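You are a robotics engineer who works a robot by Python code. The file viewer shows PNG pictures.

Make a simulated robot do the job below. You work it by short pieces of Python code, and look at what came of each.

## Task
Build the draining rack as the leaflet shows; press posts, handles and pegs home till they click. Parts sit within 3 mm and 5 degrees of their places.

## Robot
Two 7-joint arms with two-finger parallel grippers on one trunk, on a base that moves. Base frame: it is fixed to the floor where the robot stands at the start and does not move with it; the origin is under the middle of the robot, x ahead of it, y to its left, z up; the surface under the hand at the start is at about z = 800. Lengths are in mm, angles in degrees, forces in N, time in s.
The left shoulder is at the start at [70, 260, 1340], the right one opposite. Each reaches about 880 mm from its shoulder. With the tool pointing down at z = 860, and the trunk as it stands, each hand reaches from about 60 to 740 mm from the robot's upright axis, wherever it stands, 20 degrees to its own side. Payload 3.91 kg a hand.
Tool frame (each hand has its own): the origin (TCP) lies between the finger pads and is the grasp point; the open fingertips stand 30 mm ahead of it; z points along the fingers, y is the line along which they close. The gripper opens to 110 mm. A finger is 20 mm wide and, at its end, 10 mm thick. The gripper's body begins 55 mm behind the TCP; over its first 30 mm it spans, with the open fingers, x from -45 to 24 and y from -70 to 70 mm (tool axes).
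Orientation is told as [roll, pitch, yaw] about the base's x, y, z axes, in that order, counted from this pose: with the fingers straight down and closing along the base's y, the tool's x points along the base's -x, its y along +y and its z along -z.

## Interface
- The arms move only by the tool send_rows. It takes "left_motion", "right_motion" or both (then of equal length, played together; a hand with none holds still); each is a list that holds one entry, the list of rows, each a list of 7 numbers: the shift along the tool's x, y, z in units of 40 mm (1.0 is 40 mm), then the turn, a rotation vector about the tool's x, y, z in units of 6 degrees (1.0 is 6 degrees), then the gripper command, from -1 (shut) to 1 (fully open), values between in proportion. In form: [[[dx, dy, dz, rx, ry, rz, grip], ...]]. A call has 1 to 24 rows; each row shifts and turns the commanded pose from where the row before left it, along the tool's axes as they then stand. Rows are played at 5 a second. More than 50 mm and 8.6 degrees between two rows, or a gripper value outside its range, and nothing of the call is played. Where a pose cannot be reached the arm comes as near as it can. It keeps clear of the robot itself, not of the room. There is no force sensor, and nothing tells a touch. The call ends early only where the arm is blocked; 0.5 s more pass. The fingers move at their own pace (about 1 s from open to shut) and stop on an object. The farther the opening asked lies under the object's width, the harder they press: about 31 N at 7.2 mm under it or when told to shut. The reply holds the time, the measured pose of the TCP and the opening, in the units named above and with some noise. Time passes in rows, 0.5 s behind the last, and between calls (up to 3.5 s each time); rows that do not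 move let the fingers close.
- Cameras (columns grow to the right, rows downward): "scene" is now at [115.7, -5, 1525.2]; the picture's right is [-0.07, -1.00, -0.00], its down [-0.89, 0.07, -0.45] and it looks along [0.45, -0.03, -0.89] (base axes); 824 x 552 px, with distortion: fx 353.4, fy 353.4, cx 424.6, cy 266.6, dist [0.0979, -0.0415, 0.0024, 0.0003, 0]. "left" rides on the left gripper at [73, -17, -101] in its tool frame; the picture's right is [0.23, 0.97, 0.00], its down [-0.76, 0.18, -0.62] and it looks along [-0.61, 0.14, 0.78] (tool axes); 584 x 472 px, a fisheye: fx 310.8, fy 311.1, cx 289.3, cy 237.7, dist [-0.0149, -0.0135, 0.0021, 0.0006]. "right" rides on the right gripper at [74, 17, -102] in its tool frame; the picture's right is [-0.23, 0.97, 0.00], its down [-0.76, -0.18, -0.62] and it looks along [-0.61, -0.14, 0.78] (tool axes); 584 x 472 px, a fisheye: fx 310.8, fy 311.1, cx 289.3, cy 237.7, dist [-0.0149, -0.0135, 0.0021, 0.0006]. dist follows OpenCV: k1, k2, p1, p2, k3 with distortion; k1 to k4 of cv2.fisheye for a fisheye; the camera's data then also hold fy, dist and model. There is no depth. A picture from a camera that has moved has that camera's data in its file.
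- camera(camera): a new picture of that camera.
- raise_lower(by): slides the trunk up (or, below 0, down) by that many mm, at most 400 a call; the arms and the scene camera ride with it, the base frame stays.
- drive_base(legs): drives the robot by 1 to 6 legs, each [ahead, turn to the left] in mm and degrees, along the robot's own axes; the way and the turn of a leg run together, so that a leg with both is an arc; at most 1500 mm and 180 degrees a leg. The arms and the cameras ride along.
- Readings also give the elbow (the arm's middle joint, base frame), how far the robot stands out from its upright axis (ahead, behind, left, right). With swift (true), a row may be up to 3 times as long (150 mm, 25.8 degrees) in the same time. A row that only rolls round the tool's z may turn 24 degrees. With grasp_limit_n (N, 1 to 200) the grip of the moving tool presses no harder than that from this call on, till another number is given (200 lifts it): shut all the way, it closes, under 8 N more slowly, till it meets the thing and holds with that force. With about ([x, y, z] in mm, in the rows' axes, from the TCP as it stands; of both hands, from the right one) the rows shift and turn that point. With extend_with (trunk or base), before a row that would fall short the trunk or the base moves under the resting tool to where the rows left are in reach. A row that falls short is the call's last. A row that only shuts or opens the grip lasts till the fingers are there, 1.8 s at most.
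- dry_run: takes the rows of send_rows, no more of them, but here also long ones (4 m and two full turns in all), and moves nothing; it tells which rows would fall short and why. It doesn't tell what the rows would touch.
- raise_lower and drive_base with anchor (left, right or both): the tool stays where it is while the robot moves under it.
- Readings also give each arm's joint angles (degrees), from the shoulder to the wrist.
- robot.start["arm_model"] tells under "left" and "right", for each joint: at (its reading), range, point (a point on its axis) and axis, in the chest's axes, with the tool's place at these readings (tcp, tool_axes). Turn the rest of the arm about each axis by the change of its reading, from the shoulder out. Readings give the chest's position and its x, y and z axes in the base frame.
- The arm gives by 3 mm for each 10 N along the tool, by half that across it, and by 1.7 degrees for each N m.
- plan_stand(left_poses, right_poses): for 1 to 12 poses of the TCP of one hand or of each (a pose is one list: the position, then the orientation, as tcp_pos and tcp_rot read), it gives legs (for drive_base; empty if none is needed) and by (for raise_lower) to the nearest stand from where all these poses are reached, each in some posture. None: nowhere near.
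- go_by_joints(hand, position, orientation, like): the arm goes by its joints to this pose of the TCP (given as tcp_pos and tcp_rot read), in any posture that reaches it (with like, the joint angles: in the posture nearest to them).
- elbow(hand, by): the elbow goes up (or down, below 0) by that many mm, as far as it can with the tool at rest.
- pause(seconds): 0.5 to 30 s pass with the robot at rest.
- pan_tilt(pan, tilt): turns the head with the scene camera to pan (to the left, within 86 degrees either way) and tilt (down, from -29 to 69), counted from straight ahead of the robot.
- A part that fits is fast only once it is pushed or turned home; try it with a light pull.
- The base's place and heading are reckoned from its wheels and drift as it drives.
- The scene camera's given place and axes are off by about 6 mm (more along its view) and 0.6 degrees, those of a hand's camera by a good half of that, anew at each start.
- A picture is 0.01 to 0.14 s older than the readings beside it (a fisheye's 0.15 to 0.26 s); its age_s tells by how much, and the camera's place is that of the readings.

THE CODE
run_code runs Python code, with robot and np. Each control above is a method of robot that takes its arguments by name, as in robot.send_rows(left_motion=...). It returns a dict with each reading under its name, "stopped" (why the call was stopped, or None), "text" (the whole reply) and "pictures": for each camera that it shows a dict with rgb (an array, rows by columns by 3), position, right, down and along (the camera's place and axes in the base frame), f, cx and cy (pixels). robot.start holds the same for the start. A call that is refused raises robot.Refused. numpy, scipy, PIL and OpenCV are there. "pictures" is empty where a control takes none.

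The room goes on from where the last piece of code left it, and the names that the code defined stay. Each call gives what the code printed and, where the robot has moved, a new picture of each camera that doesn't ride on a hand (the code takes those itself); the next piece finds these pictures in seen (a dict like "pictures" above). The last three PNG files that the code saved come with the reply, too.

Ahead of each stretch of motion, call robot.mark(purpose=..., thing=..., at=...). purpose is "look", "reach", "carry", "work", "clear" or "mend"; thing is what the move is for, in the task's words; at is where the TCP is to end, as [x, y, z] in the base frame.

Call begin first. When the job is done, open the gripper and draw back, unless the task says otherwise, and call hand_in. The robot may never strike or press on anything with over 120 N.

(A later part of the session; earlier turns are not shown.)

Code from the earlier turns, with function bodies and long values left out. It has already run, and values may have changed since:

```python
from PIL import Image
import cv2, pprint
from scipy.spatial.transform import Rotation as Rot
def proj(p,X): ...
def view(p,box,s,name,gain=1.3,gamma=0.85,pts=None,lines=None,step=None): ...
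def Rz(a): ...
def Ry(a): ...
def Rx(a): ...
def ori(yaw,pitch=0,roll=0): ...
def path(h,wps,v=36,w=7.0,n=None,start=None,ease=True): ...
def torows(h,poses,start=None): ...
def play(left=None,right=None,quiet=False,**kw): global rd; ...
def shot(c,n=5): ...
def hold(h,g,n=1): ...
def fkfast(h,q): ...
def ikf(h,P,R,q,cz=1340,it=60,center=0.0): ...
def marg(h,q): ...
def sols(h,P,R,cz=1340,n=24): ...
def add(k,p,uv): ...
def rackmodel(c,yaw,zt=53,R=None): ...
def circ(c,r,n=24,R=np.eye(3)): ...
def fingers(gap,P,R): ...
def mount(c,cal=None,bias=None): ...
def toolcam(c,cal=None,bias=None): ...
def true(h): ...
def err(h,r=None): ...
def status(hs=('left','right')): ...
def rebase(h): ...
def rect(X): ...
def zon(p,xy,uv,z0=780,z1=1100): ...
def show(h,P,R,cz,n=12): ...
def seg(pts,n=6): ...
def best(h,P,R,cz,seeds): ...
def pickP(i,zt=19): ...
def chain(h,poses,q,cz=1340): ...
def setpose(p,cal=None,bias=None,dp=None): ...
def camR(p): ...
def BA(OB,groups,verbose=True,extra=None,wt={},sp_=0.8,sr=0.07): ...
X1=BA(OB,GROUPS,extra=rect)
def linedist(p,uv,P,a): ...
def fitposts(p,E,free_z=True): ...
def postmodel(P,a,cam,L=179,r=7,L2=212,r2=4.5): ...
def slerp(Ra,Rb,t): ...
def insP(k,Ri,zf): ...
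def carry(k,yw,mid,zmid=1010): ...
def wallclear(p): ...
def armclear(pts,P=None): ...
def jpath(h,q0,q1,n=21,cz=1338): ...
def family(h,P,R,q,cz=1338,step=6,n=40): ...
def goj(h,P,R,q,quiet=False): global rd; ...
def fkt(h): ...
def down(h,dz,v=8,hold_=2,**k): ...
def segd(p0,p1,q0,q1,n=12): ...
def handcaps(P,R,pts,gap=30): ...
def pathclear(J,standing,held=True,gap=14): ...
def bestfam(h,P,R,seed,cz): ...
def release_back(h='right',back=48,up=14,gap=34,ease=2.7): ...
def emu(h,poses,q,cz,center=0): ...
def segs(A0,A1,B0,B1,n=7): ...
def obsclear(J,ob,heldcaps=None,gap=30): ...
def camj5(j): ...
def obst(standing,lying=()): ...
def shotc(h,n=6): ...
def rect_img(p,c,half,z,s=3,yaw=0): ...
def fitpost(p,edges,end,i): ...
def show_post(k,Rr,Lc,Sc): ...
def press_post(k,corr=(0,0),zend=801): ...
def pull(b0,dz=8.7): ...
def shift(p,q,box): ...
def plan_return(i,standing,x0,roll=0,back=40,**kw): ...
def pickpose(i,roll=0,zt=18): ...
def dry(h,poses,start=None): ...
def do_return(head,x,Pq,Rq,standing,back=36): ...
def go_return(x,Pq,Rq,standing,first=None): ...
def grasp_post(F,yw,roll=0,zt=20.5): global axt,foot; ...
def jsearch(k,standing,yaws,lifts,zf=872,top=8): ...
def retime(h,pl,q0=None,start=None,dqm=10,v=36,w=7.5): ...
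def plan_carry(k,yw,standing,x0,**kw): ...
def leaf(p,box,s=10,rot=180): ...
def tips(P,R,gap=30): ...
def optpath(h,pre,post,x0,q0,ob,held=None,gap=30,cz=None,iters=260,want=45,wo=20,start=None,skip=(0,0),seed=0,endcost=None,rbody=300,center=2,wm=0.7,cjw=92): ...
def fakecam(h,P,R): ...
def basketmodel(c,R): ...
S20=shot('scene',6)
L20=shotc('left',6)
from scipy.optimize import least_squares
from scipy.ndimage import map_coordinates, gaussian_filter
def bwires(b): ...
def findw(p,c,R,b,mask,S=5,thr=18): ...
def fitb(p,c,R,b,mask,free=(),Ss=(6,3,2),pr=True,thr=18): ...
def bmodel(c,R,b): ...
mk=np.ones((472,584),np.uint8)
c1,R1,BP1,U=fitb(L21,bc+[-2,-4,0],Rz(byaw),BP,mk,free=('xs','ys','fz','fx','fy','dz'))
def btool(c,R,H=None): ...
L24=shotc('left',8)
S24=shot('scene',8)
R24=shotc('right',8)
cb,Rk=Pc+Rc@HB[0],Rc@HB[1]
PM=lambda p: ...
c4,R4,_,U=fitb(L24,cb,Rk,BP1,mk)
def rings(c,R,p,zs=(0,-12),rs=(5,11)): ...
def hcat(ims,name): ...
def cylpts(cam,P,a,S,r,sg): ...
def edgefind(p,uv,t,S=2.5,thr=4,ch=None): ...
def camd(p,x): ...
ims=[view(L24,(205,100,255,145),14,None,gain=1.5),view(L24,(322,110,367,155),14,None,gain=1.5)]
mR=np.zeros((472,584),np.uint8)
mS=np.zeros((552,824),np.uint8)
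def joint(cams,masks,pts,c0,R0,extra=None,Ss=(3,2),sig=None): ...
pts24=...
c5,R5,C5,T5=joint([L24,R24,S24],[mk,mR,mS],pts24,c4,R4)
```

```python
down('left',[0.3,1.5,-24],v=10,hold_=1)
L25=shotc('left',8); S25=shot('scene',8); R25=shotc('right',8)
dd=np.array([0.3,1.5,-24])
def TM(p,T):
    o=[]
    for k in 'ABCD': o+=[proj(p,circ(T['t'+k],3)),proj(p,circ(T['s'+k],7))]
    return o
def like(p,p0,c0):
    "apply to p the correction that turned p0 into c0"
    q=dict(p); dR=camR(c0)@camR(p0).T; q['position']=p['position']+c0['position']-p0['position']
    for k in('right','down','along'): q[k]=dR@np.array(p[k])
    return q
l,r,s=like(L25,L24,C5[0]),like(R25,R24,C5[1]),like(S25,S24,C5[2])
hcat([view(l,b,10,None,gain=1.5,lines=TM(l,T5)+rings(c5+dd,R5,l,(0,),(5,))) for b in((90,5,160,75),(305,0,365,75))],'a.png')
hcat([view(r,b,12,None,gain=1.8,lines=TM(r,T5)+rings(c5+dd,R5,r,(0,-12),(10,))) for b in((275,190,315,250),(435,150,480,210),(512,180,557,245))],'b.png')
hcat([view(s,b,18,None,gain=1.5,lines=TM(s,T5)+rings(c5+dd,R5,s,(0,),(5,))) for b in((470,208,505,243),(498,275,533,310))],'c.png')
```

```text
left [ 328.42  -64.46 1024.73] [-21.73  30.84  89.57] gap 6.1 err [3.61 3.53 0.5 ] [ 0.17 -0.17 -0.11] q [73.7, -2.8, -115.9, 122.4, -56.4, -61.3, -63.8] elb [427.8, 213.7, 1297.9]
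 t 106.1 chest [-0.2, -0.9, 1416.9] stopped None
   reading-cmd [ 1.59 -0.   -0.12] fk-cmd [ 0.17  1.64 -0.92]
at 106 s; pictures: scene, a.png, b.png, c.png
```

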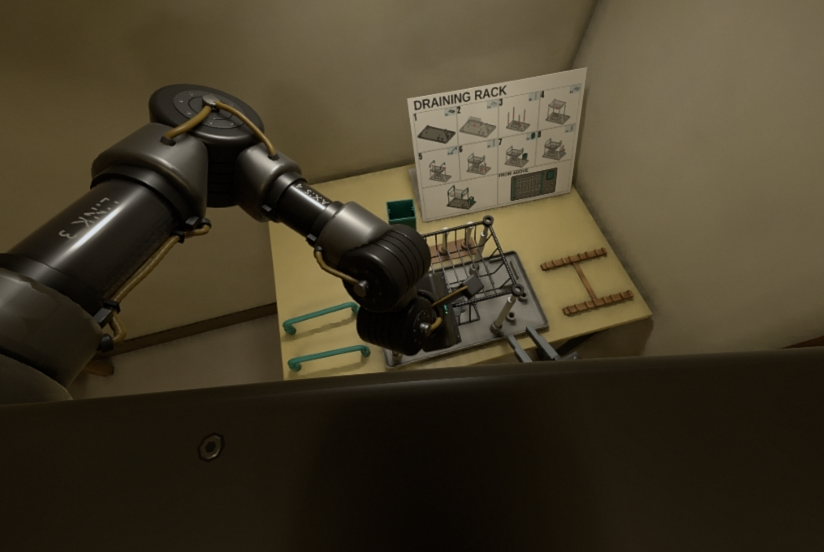

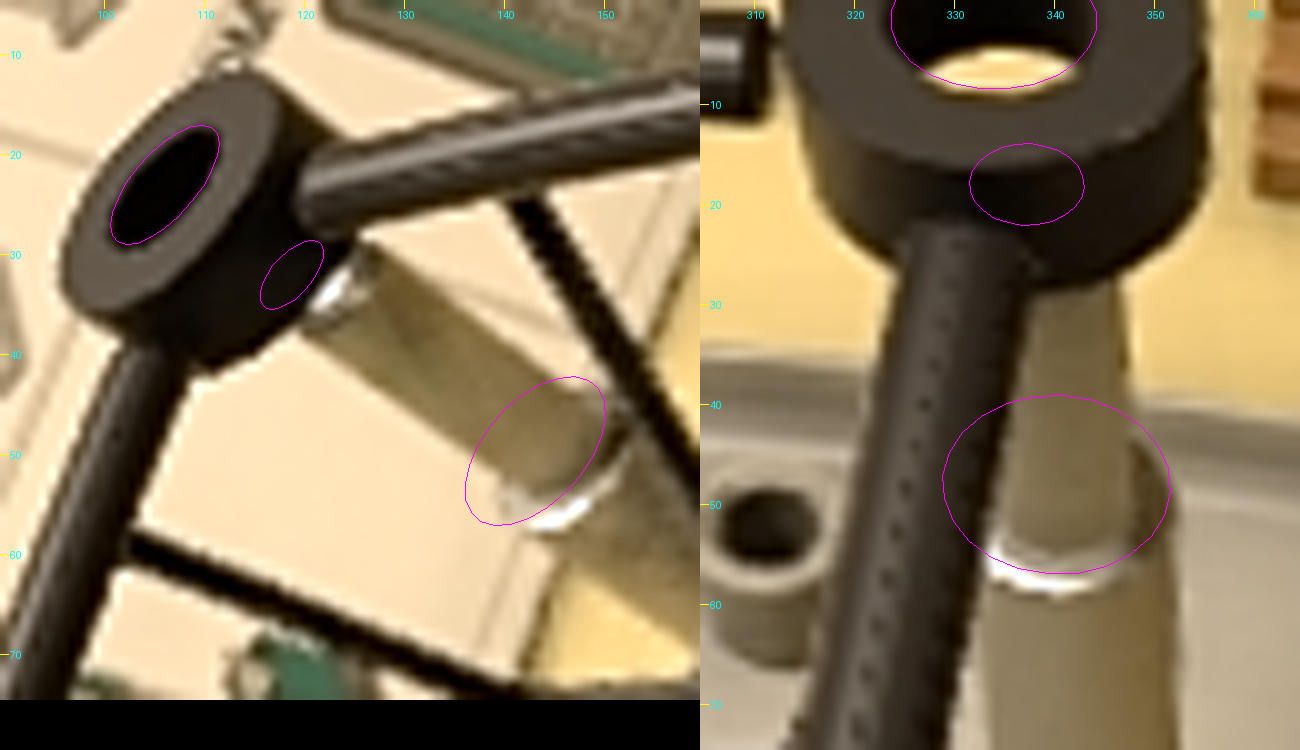

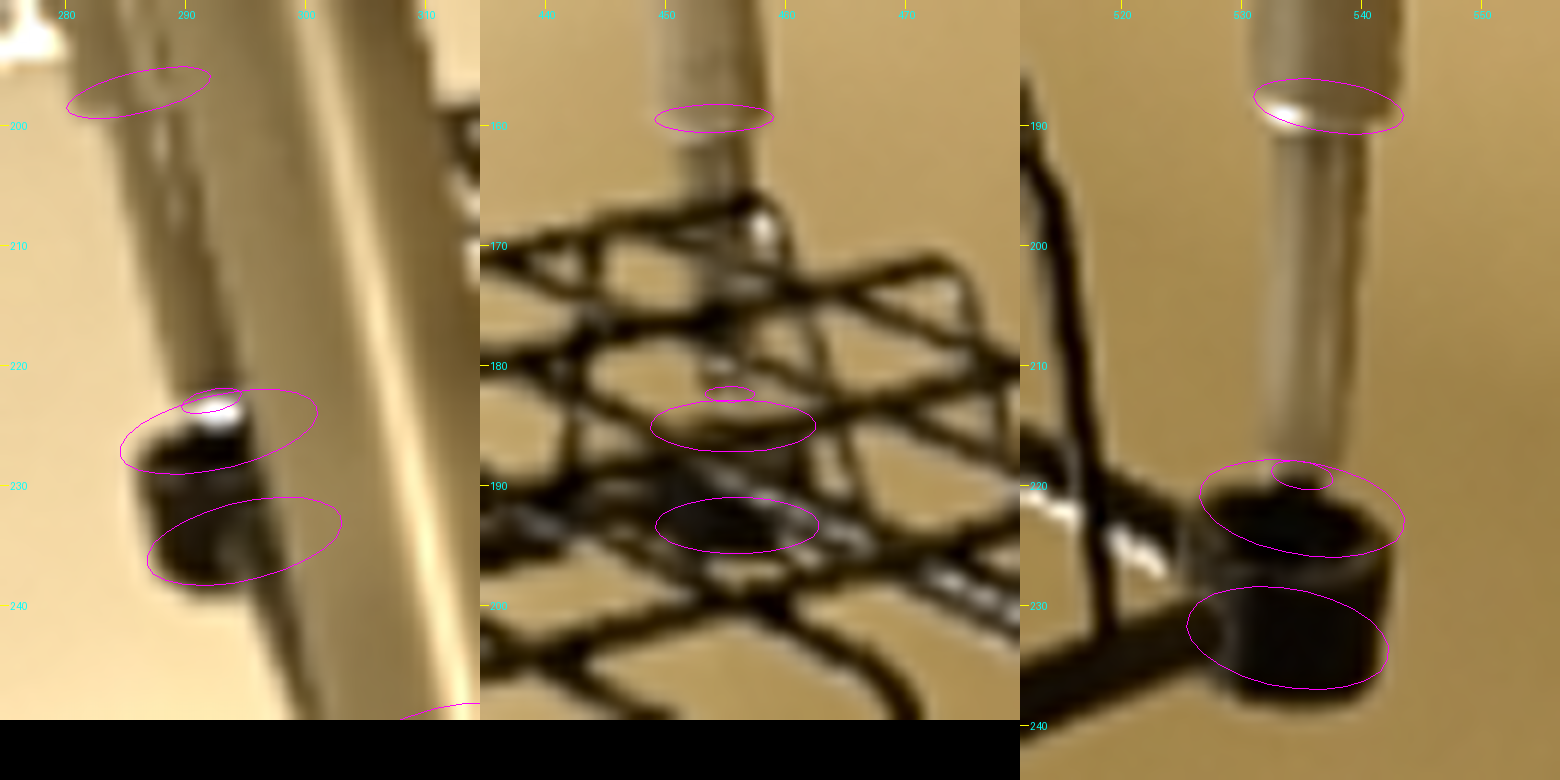

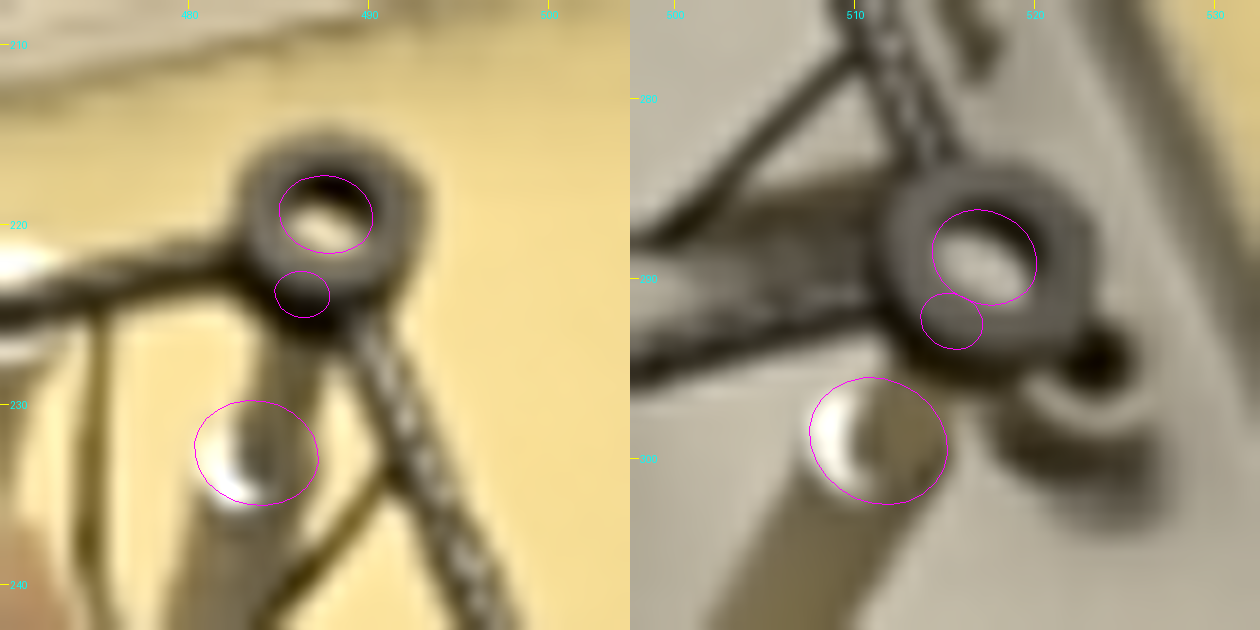

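```python
L26=shotc('left',8); S26=shot('scene',8); R26=shotc('right',8)
l,r,s=like(L26,L24,C5[0]),like(R26,R24,C5[1]),like(S26,S24,C5[2])
print(shift(L25,L26,(330,35,360,70)),shift(R25,R26,(520,215,548,242)),shift(S25,S26,(478,210,498,230)))
mR2=np.zeros((472,584),np.uint8); cv2.fillPoly(mR2,[np.array([(372,160),(560,160),(560,245),(498,243),(452,245),(430,225),(410,245),(385,250),(375,215)])],1)
mS2=np.zeros((552,824),np.uint8); cv2.fillPoly(mS2,[np.array([(434,228),(497,207),(532,297),(460,310),(458,302),(488,292),(488,278),(468,268),(440,268),(436,245)])],1)
c6,R6,_,_=fitb(l,c5+dd,R5,BP1,mk,Ss=(3,2))
def fit3(C,masks,c0,R0,Ss=(3,2)):
    x=np.zeros(6); BW=bwires(BP1)[0]; un=lambda x:(c0+x[:3],Rot.from_rotvec(np.radians(x[3:6])).as_matrix()@R0)
    for S in Ss:
        c,R=un(x); Wd=[findw(p,c,R,BP1,m,S) for p,m in zip(C,masks)]
        x=least_squares(lambda x:np.concatenate([((proj(p,BW[I]@un(x)[1].T+un(x)[0])-U)*N).sum(1) for p,(I,U,N) in zip(C,Wd)]),x,loss='cauchy',f_scale=0.5).x
    c,R=un(x); print([len(w[0]) for w in Wd],c.round(2),Rot.from_matrix(R).as_euler('xyz',degrees=True).round(2))
    for k,s_ in dict(A=(-75,115),B=(-75,-115),C=(75,-115),D=(75,115)).items(): print(k,(c+R@np.r_[s_,-12]-T5['t'+k]).round(2))
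    return c,R
c6,R6=fit3([r,s],[mR2,mS2],c5+dd,R5)
hcat([view(l,b,10,None,gain=1.5,lines=TM(l,T5)+rings(c5+dd,R5,l,(0,),(5,))) for b in((90,5,160,75),(305,0,365,75))],'a.png')
```

```text
[0. 0.] [-0. -0.] [ 0. -0.]
n 172 med res 0.13 c [ 398.24  -54.47 1031.29] rpy [ 0.15 -0.29 11.24] {}
[216, 136] [ 397.94  -54.79 1032.78] [ 0.07 -0.35 11.2 ]
A [-0.7  -0.33  4.48]
B [ 0.36 -0.24  4.18]
C [-0.32 -0.36  5.09]
D [-0.79 -0.51  5.39]
at 106 s; pictures: a.png
```

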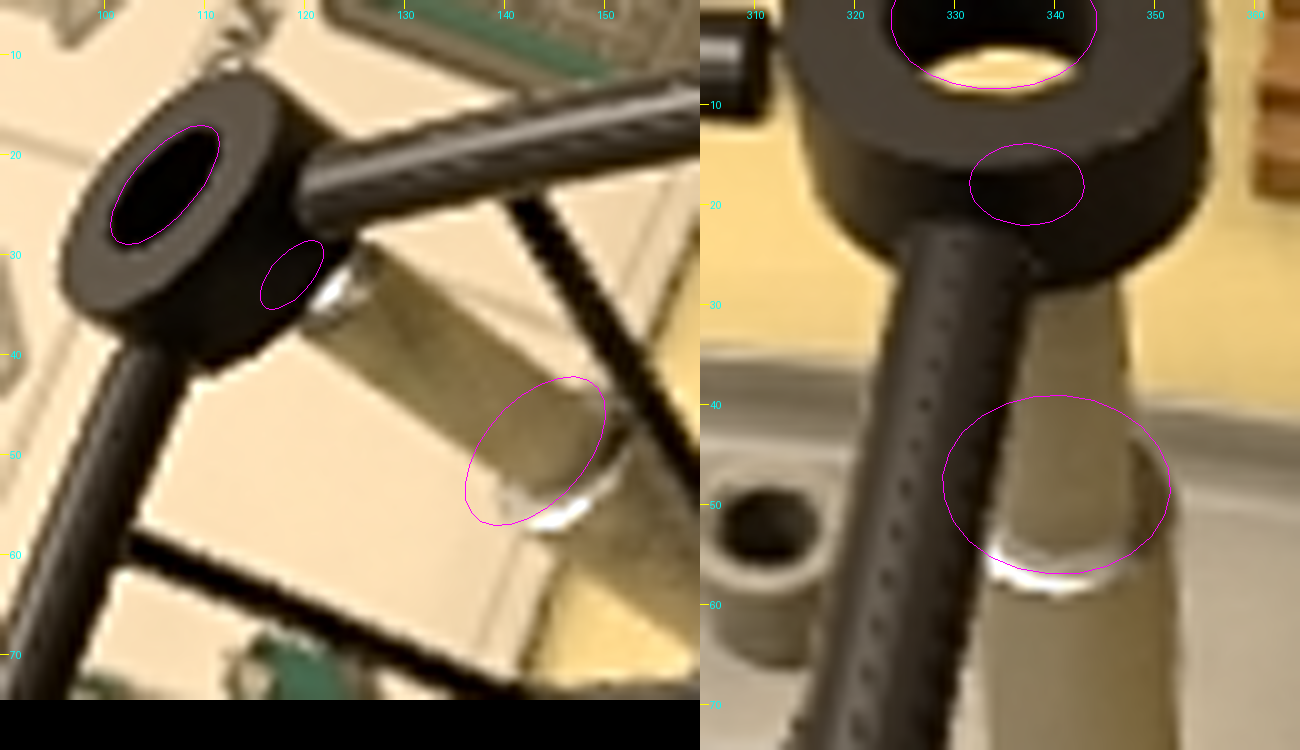

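```python
down('left',[0,0.1,-16],v=5,hold_=1)
L27=shotc('left',6); S27=shot('scene',6); R27=shotc('right',6)
dd=np.array([0.3,1.6,-40])
l,r,s=like(L27,L24,C5[0]),like(R27,R24,C5[1]),like(S27,S24,C5[2])
c7,R7,_,_=fitb(l,c5+dd,R5,BP1,mk,Ss=(3,2))
hcat([view(l,b,10,None,gain=1.5,lines=TM(l,T5)) for b in((90,5,160,75),(305,0,365,75))],'a.png')
hcat([view(r,b,12,None,gain=1.8,lines=TM(r,T5)) for b in((275,190,315,250),(435,150,480,210),(512,180,557,245))],'b.png')
```

```text
left [ 326.95  -65.22 1008.02] [-21.74  30.9   89.46] gap 6.1 err [ 2.14  2.68 -0.21] [ 0.11 -0.18 -0.21] q [71.4, -0.9, -117.3, 120.5, -49.2, -62.3, -72.5] elb [425.6, 226.6, 1280.6]
 t 107.6 chest [-0.3, -1.0, 1416.9] stopped None
   reading-cmd [-0.71  0.6   0.28] fk-cmd [-0.01  1.88 -0.6 ]
n 169 med res 0.12 c [ 398.26  -54.39 1015.25] rpy [ 0.15 -0.32 11.25] {}
at 108 s; pictures: scene, a.png, b.png
```

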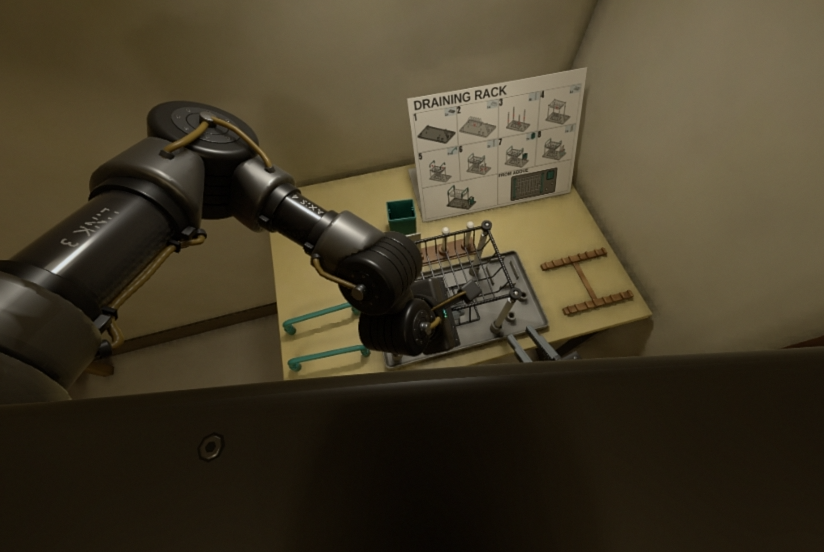

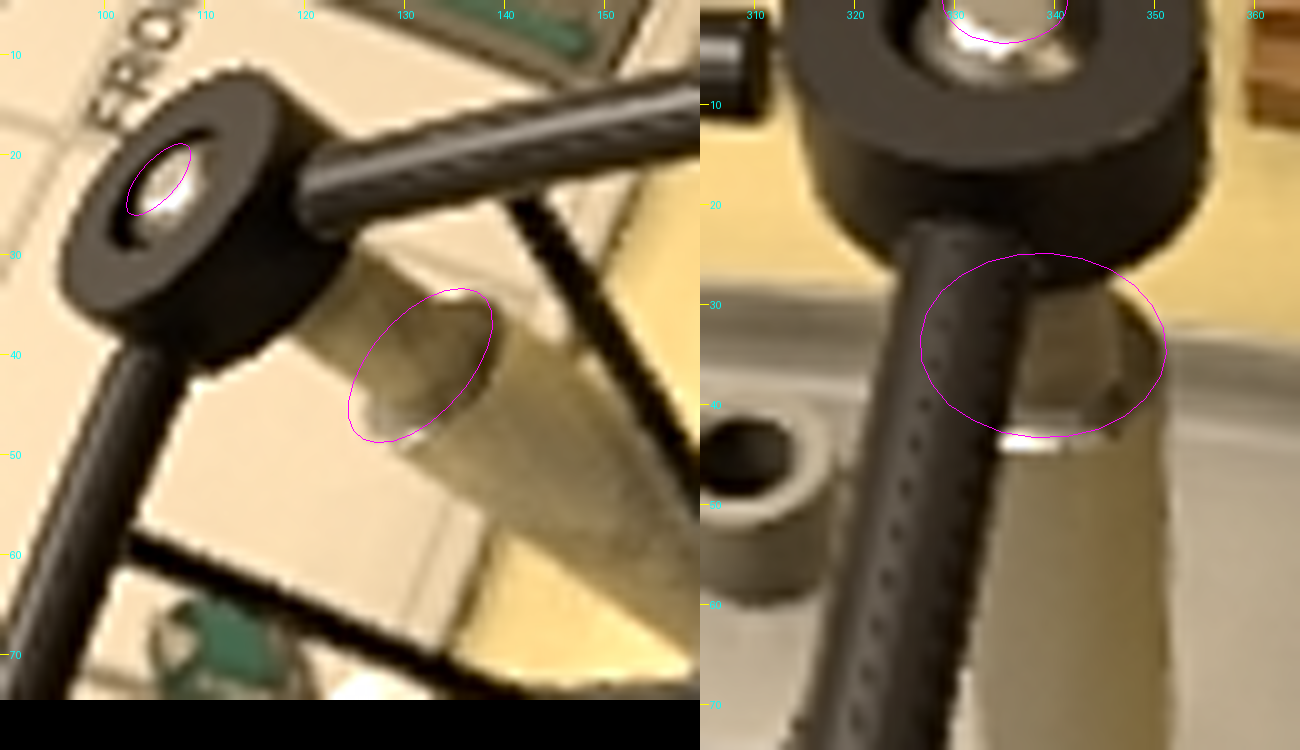

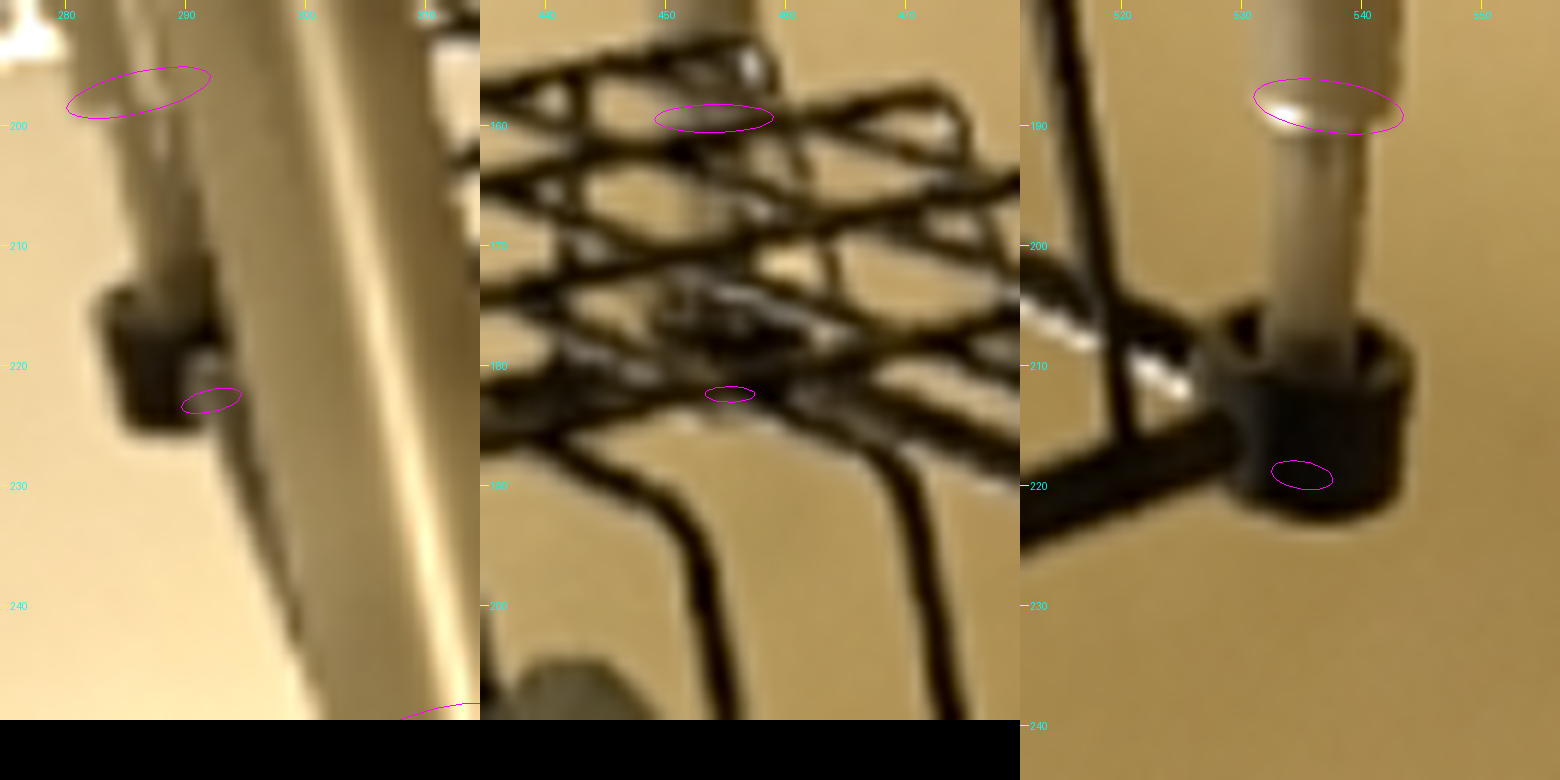

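```python
down('left',[0,0,-21.5],v=6,hold_=1)
L28=shotc('left',6); S28=shot('scene',6); R28=shotc('right',6)
dd=np.array([0.3,1.6,-61.5])
l,r,s=like(L28,L24,C5[0]),like(R28,R24,C5[1]),like(S28,S24,C5[2])
c7,R7,_,_=fitb(l,c5+dd,R5,BP1,mk,Ss=(3,2))
hcat([view(l,b,10,None,gain=1.5,lines=TM(l,T5)) for b in((75,0,145,70),(305,0,365,70))],'a.png')
hcat([view(r,b,12,None,gain=1.8,lines=TM(r,T5)) for b in((270,175,310,235),(435,140,480,200),(512,170,557,235))],'b.png')
```

```text
left [326.52 -65.11 987.02] [-21.84  31.08  89.43] gap 6.1 err [1.71 2.78 0.29] [-0.07 -0.26 -0.19] q [69.2, 0.8, -120.5, 117.8, -37.9, -62.8, -83.4] elb [420.1, 240.4, 1269.3]
 t 109.2 chest [-0.4, -1.2, 1416.9] stopped None
   reading-cmd [-1.01  2.2  -0.02] fk-cmd [-0.24  2.11 -0.75]
n 170 med res 0.14 c [398.27 -54.33 993.76] rpy [ 0.11 -0.31 11.2 ] {}
at 109 s; pictures: scene, a.png, b.png
```

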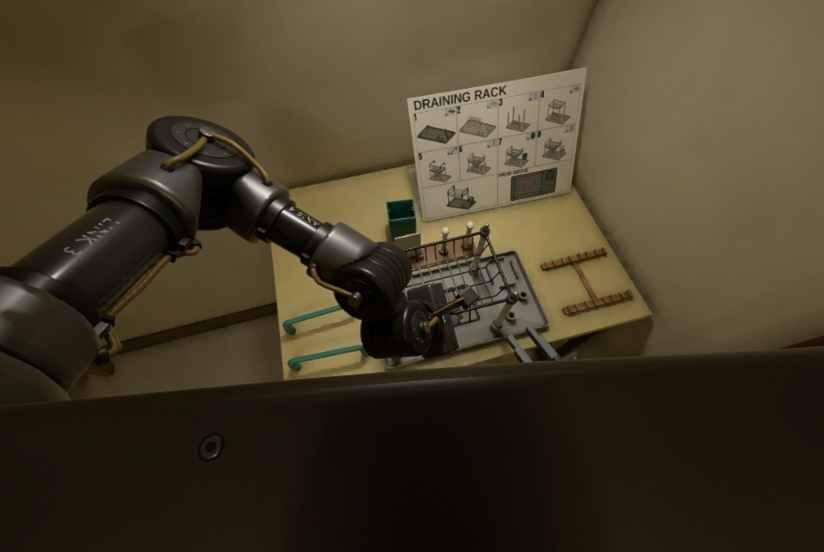

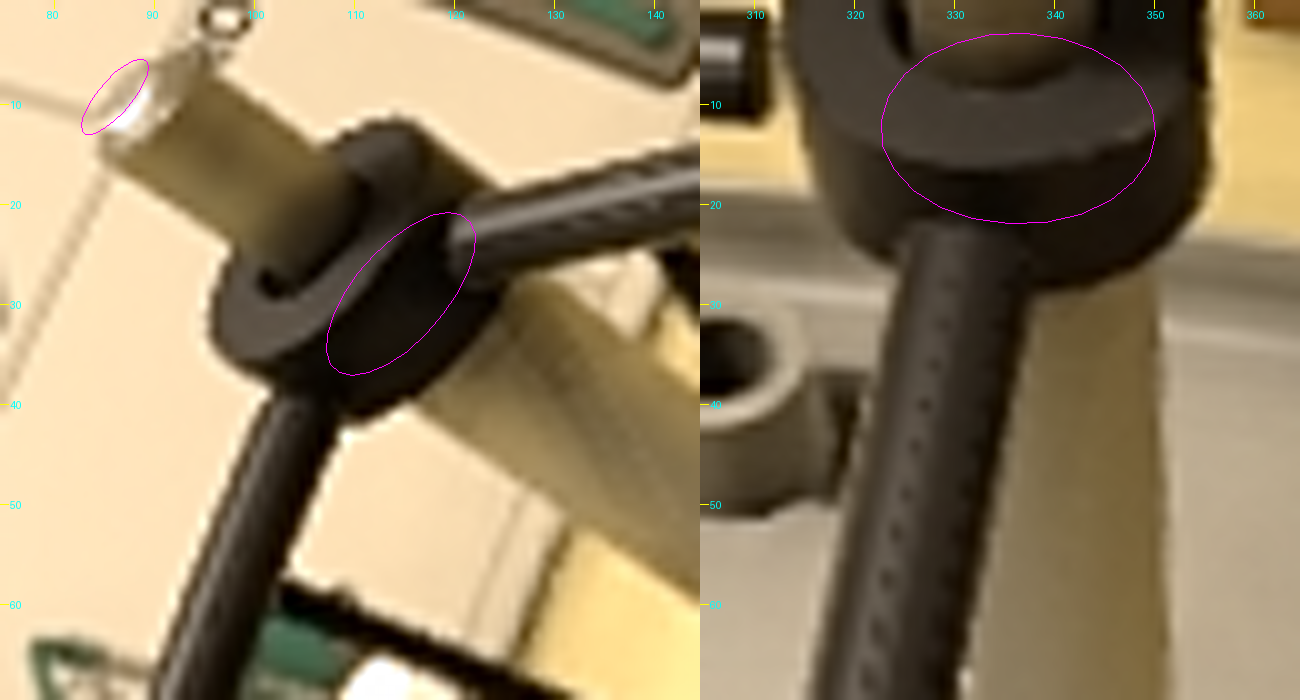

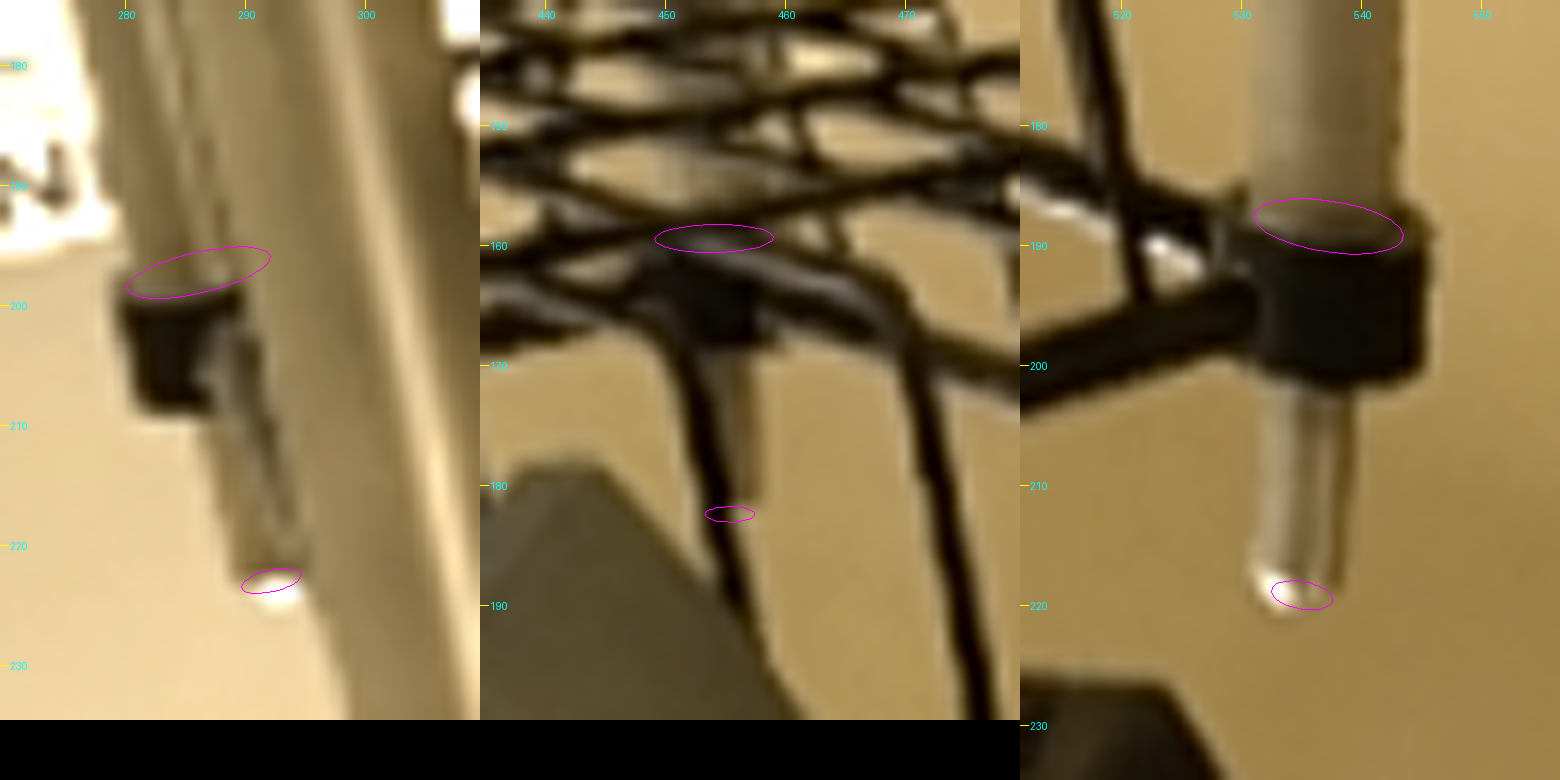

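```python
hcat([view(L20,(470,210,584,385),7,None,gain=1.3),view(R24,(470,10,584,90),7,None,gain=1.5)],'a.png')
view(S20,(275,290,380,380),13,'b.png',gain=1.6)
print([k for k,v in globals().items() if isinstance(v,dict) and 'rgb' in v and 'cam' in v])
```

```text
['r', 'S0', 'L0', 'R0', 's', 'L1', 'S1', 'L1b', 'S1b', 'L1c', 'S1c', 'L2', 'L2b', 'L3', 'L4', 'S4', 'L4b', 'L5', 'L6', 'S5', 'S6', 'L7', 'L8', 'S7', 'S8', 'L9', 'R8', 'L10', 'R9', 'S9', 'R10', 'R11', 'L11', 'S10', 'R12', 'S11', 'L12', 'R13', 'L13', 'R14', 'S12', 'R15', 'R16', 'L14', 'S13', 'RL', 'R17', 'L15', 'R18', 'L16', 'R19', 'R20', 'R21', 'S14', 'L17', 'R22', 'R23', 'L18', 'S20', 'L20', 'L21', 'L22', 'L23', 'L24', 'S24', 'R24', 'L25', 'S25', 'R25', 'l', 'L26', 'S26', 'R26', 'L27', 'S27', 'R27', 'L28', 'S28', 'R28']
at 109 s; pictures: a.png, b.png
```

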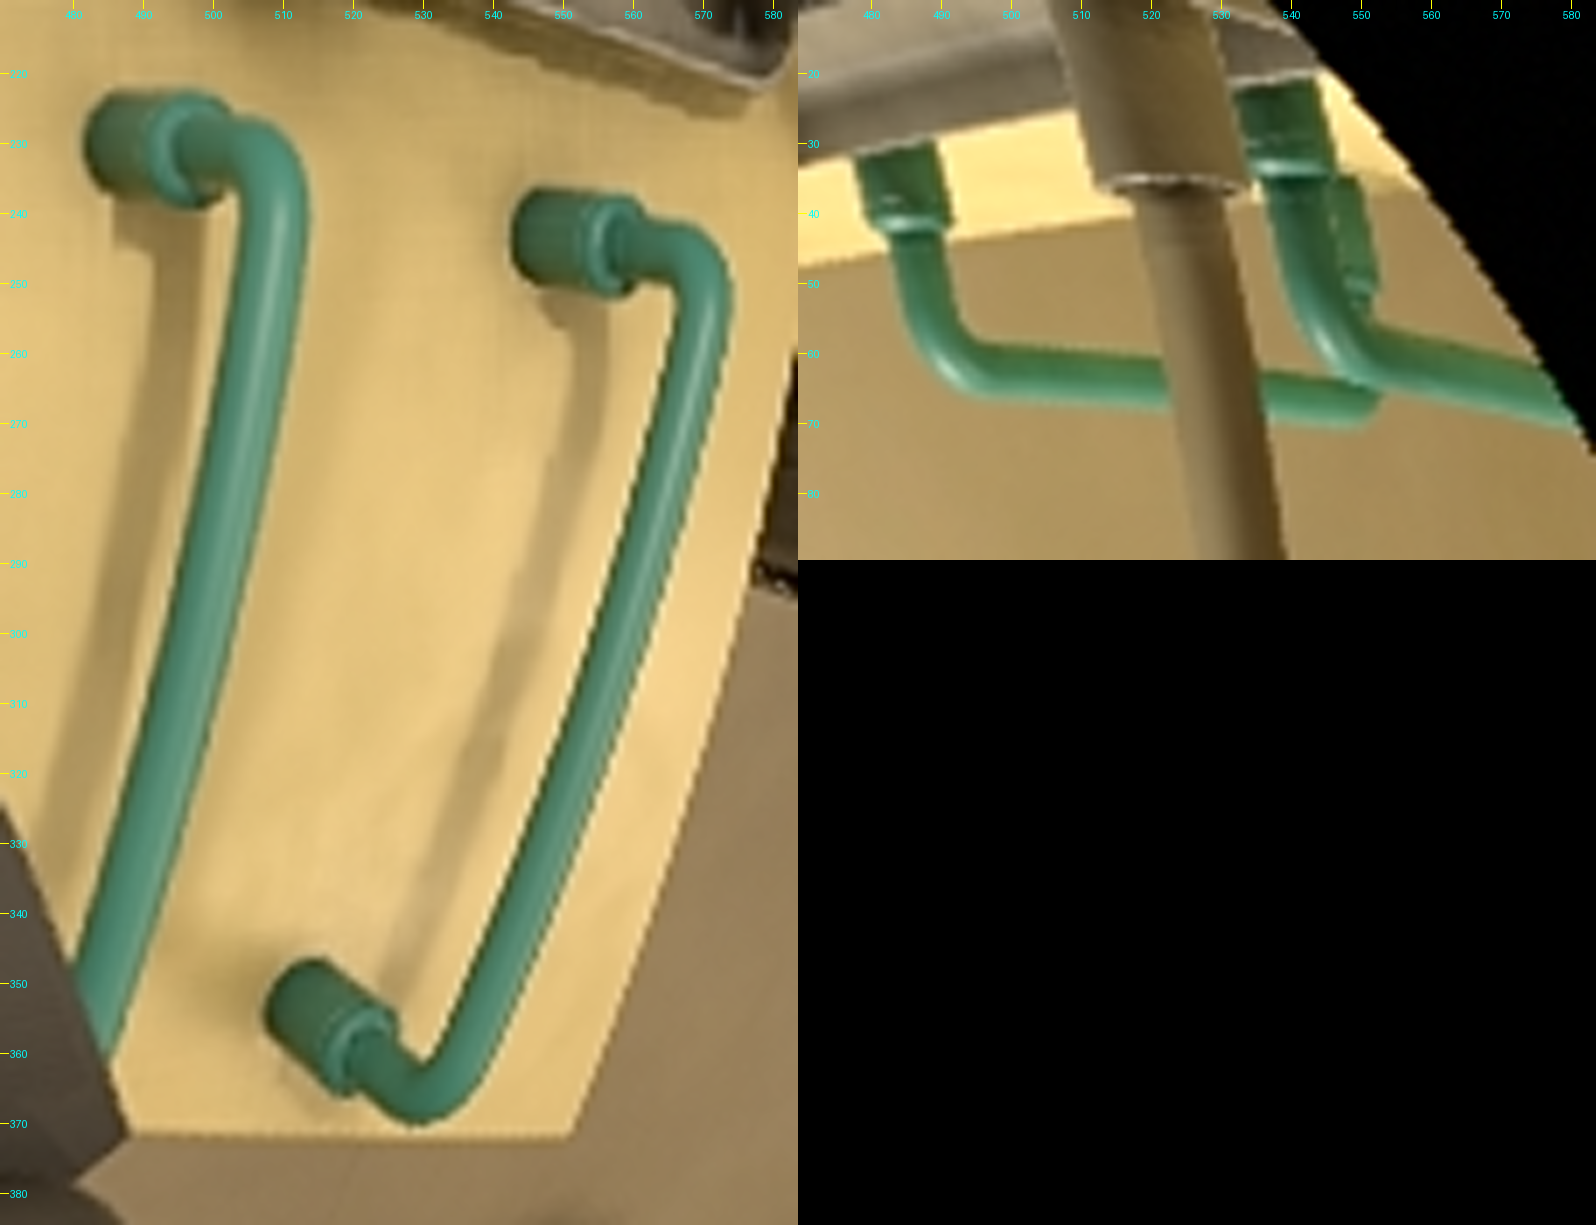

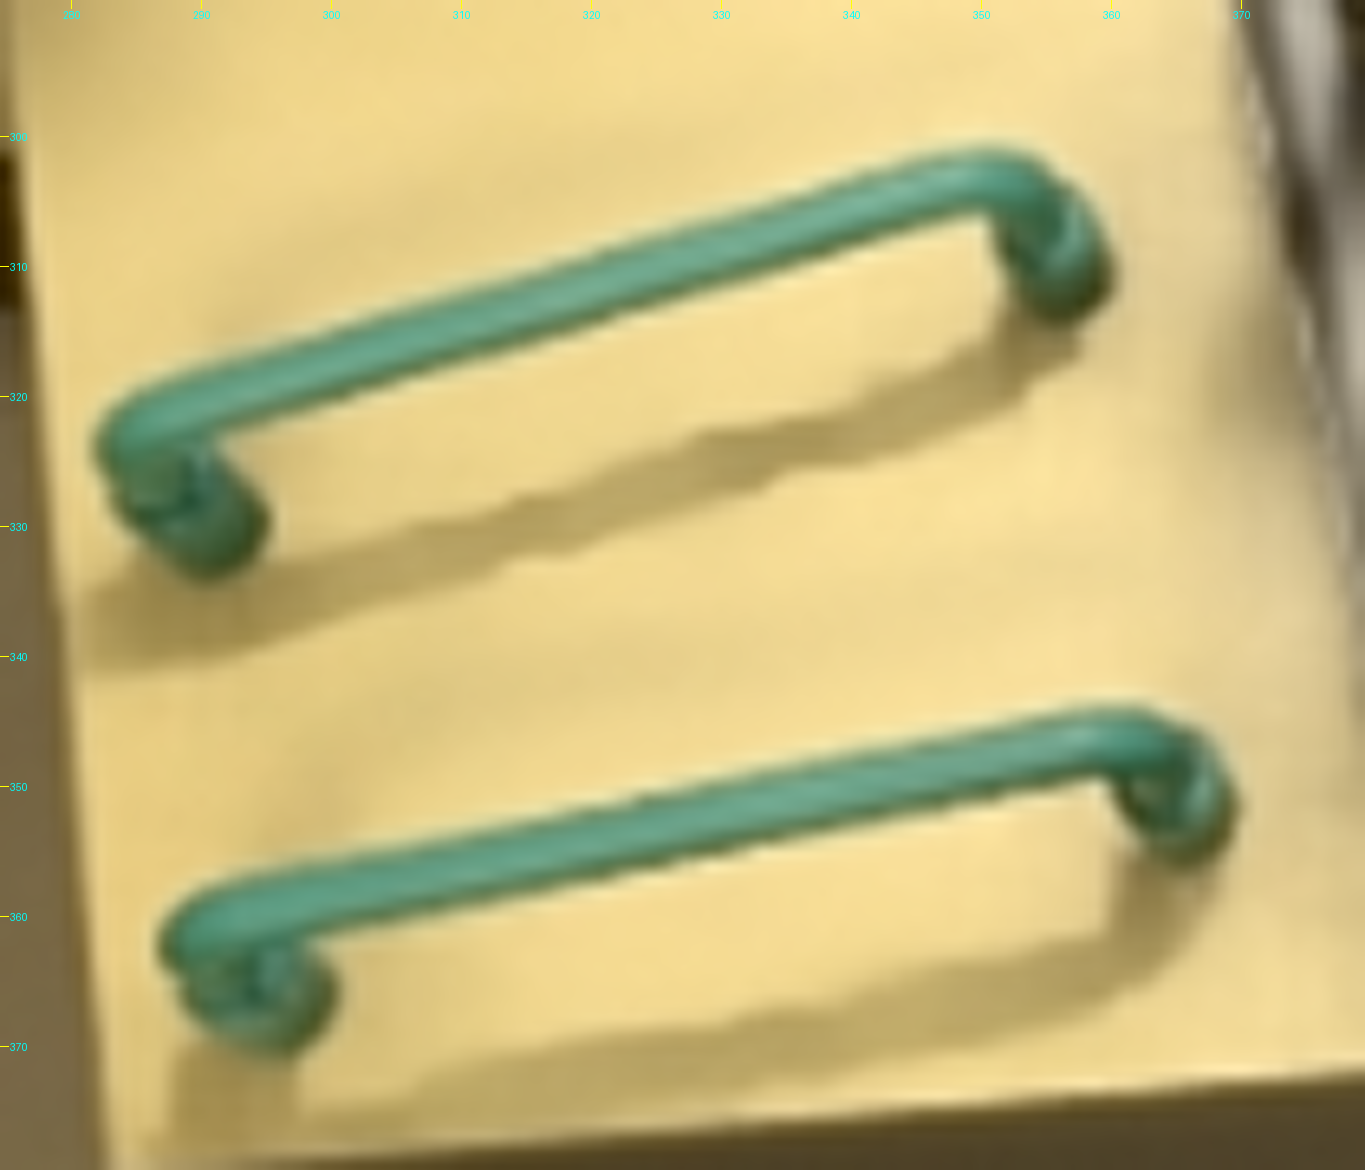

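```python
HP=dict(rf=8.5,hf=26.,rt=5.,H=60.,rb=15.)
def hline(h):
    X=[];A=[];r=[]
    for s in(-1,1):
        for z in np.linspace(3,h['hf']-4,4): X.append((75*s,0,z)); A.append((0,0,1)); r.append(h['rf'])
        for z in np.linspace(h['hf']+9,h['H']-h['rb'],3): X.append((75*s,0,z)); A.append((0,0,1)); r.append(h['rt'])
        for t in np.radians([18,36,54,72]): X.append((s*(75-h['rb']+h['rb']*np.cos(t)),0,h['H']-h['rb']+h['rb']*np.sin(t))); A.append((-s*np.sin(t),0,np.cos(t))); r.append(h['rt'])
    for x in np.linspace(-58,58,20): X.append((x,0,h['H'])); A.append((1,0,0)); r.append(h['rt'])
    return np.array(X,float),np.array(A,float),np.array(r)
def hsil(p,c,R,h):
    X,A,r=hline(h); X=X@R.T+c; A=A@R.T; v=X-p['position']; v-=A*(v*A).sum(1,keepdims=True); d=np.linalg.norm(v,axis=1,keepdims=True); v/=d; n=np.cross(v,A); r=r[:,None]
    S=[X+sg*r*n*np.sqrt(1-(r/d)**2)-v*r*r/d for sg in(-1,1)]; T=[A,A]; O=[-n,n]
    for s in(-1,1):
        b=c+R@[75*s,0,0]; a=R[:,2]; w=p['position']-b; up=np.sign(w@a); w-=a*(w@a); w*=up/np.linalg.norm(w); u=np.cross(a,w); t=np.radians([-60,-30,0,30,60])[:,None]
        o=np.cos(t)*w+np.sin(t)*u; S.append(b+h['rf']*o); T.append(np.cross(a,o)); O.append(o)
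    return np.vstack(S),np.vstack(T),np.vstack(O)
def green(p):
    if 'grn' not in p: a=p['rgb'].astype(float); p['grn']=(a[...,1]-a[...,0])
    return p['grn']
def findh(p,c,R,h,mask,S):
    X,T,O=hsil(p,c,R,h); uv=proj(p,X); t=proj(p,X+T*.5)-uv; t/=np.linalg.norm(t,axis=1,keepdims=True); n=np.c_[-t[:,1],t[:,0]]; n*=np.sign(((proj(p,X+O*.5)-uv)*n).sum(1))[:,None]
    g=green(p); H,W=g.shape; out=[]; s=np.arange(-S-3,S+3.01,.25)
    for i in range(len(X)):
        u,v=uv[i]
        if not(4<u<W-5 and 4<v<H-5) or (mask is not None and not mask[int(v),int(u)]): continue
        pr=gaussian_filter(np.mean([map_coordinates(g,(uv[i]+k*t[i]+s[:,None]*n[i])[:,::-1].T,order=1,mode='nearest') for k in(-.7,0,.7)],0),1.5); gr=-np.gradient(pr)*4
        m=np.where(np.abs(s)<=S)[0]; k=m[gr[m].argmax()]
        if gr[k]<4 or k in(m[0],m[-1]) or pr[k-7]<6 or pr[k+9]>3: continue
        a=k+np.arange(-5,6); w=np.maximum(gr[a],0)**2; out.append((i,uv[i]+n[i]*(s[a]*w).sum()/w.sum(),n[i]))
    return np.array([o[0] for o in out],int),np.array([o[1] for o in out]).reshape(-1,2),np.array([o[2] for o in out]).reshape(-1,2)
def hmodel(p,c,R,h):
    X,T,O=hsil(p,c,R,h); n=(len(X)-10)//2; uv=proj(p,X); o=list(range(11))+list(range(22,n))+list(range(21,10,-1)); L=[uv[o],uv[[i+n for i in o]]]
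    for s in(-1,1): L+=[proj(p,circ((75*s,0,z),h['rf'])@R.T+c) for z in(0,h['hf'])]
    return L
def fith(cams,masks,poses,h,free=(),Ss=(5,3,2),level=True,camfree=None,bias=True):
    h=dict(h); poses=list(poses); m=len(poses); n=len(cams); nf=len(free); x=np.zeros(6*m+nf+7*n)
    def un(x):
        hh=dict(h); hh.update({k:h[k]+x[6*m+i] for i,k in enumerate(free)}); o=6*m+nf
        return [(c+x[6*i:6*i+3],Rot.from_rotvec(np.radians(x[6*i+3:6*i+6])).as_matrix()@R) for i,(c,R) in enumerate(poses)],hh,[camd(p,x[o+7*i:o+7*i+6]) for i,p in enumerate(cams)],x[o+6::7]
    for S in Ss:
        Ps,hh,C,B=un(x); F=[[findh(p,c,R,hh,mk_,S) for c,R in Ps] for p,mk_ in zip(C,masks)]
        def res(x):
            Ps,hh,C,B=un(x); r=[]; o=6*m+nf
            for i,p in enumerate(C):
                for (c,R),(I,U,N) in zip(Ps,F[i]):
                    if len(I): r.append((((proj(p,hsil(p,c,R,hh)[0][I])-U)*N).sum(1)+B[i])/0.5)
                sp,sr=(camfree or [(1e-3,1e-4)]*n)[i]; r+=[x[o+7*i:o+7*i+3]/sp,x[o+7*i+3:o+7*i+6]/sr,[B[i]/0.3]]
            if level:
                for c,R in Ps: r+=[R[:2,2]*1000,[(c[2]-798.5)/0.7]]
            return np.concatenate(r)
        s=least_squares(res,x,loss='soft_l1'); x=s.x
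    Ps,hh,C,B=un(x); print([[len(f[0]) for f in ff] for ff in F],'med',np.median(np.abs(s.fun)).round(2),{k:round(hh[k],2) for k in free},'bias',B.round(2),'cams',x[6*m+nf:].reshape(-1,7)[:,:6].round(2).tolist() if camfree else '')
    for c,R in Ps: print('  ',c.round(2),Rot.from_matrix(R).as_euler('xyz',degrees=True).round(2))
    return Ps,hh,C
h0=[(np.array([302.5,186,798.5]),Rz(96.8)),(np.array([392.5,206.8,798.5]),Rz(103.3))]
HS,HP1,C=fith([S20,camd(L20,np.array([1.4,2.5,.5,0,0,0])),C5[1]],[None]*3,h0,HP,free=('rf','rt','H','rb'),camfree=[(1,.1),(1.5,.3),(1.5,.3)])
HM=lambda p,hs:sum([hmodel(p,c,R,HP1) for c,R in hs],[])
hcat([view(C[1],(470,210,584,385),6,None,lines=HM(C[1],HS)),view(C[2],(470,10,584,90),7,None,lines=HM(C[2],HS))],'a.png')
view(C[0],(275,290,380,380),10,'b.png',lines=HM(C[0],HS))
```

```text
[[81, 85], [94, 63], [37, 59]] med 0.2 {'rf': np.float64(8.64), 'rt': np.float64(5.46), 'H': np.float64(55.08), 'rb': np.float64(13.09)} bias [-0.1   0.02  0.12] cams [[0.44, -0.2, -0.1, -0.04, -0.02, -0.01], [-0.15, 0.3, -0.52, 0.23, 0.03, 0.02], [-0.87, 0.16, -1.11, 0.12, -0.07, 0.04]]
   [304.07 188.42 798.63] [ 0.    0.   97.27]
   [394.61 209.61 798.74] [ -0.     0.01 103.67]
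at 109 s; pictures: a.png, b.png
```

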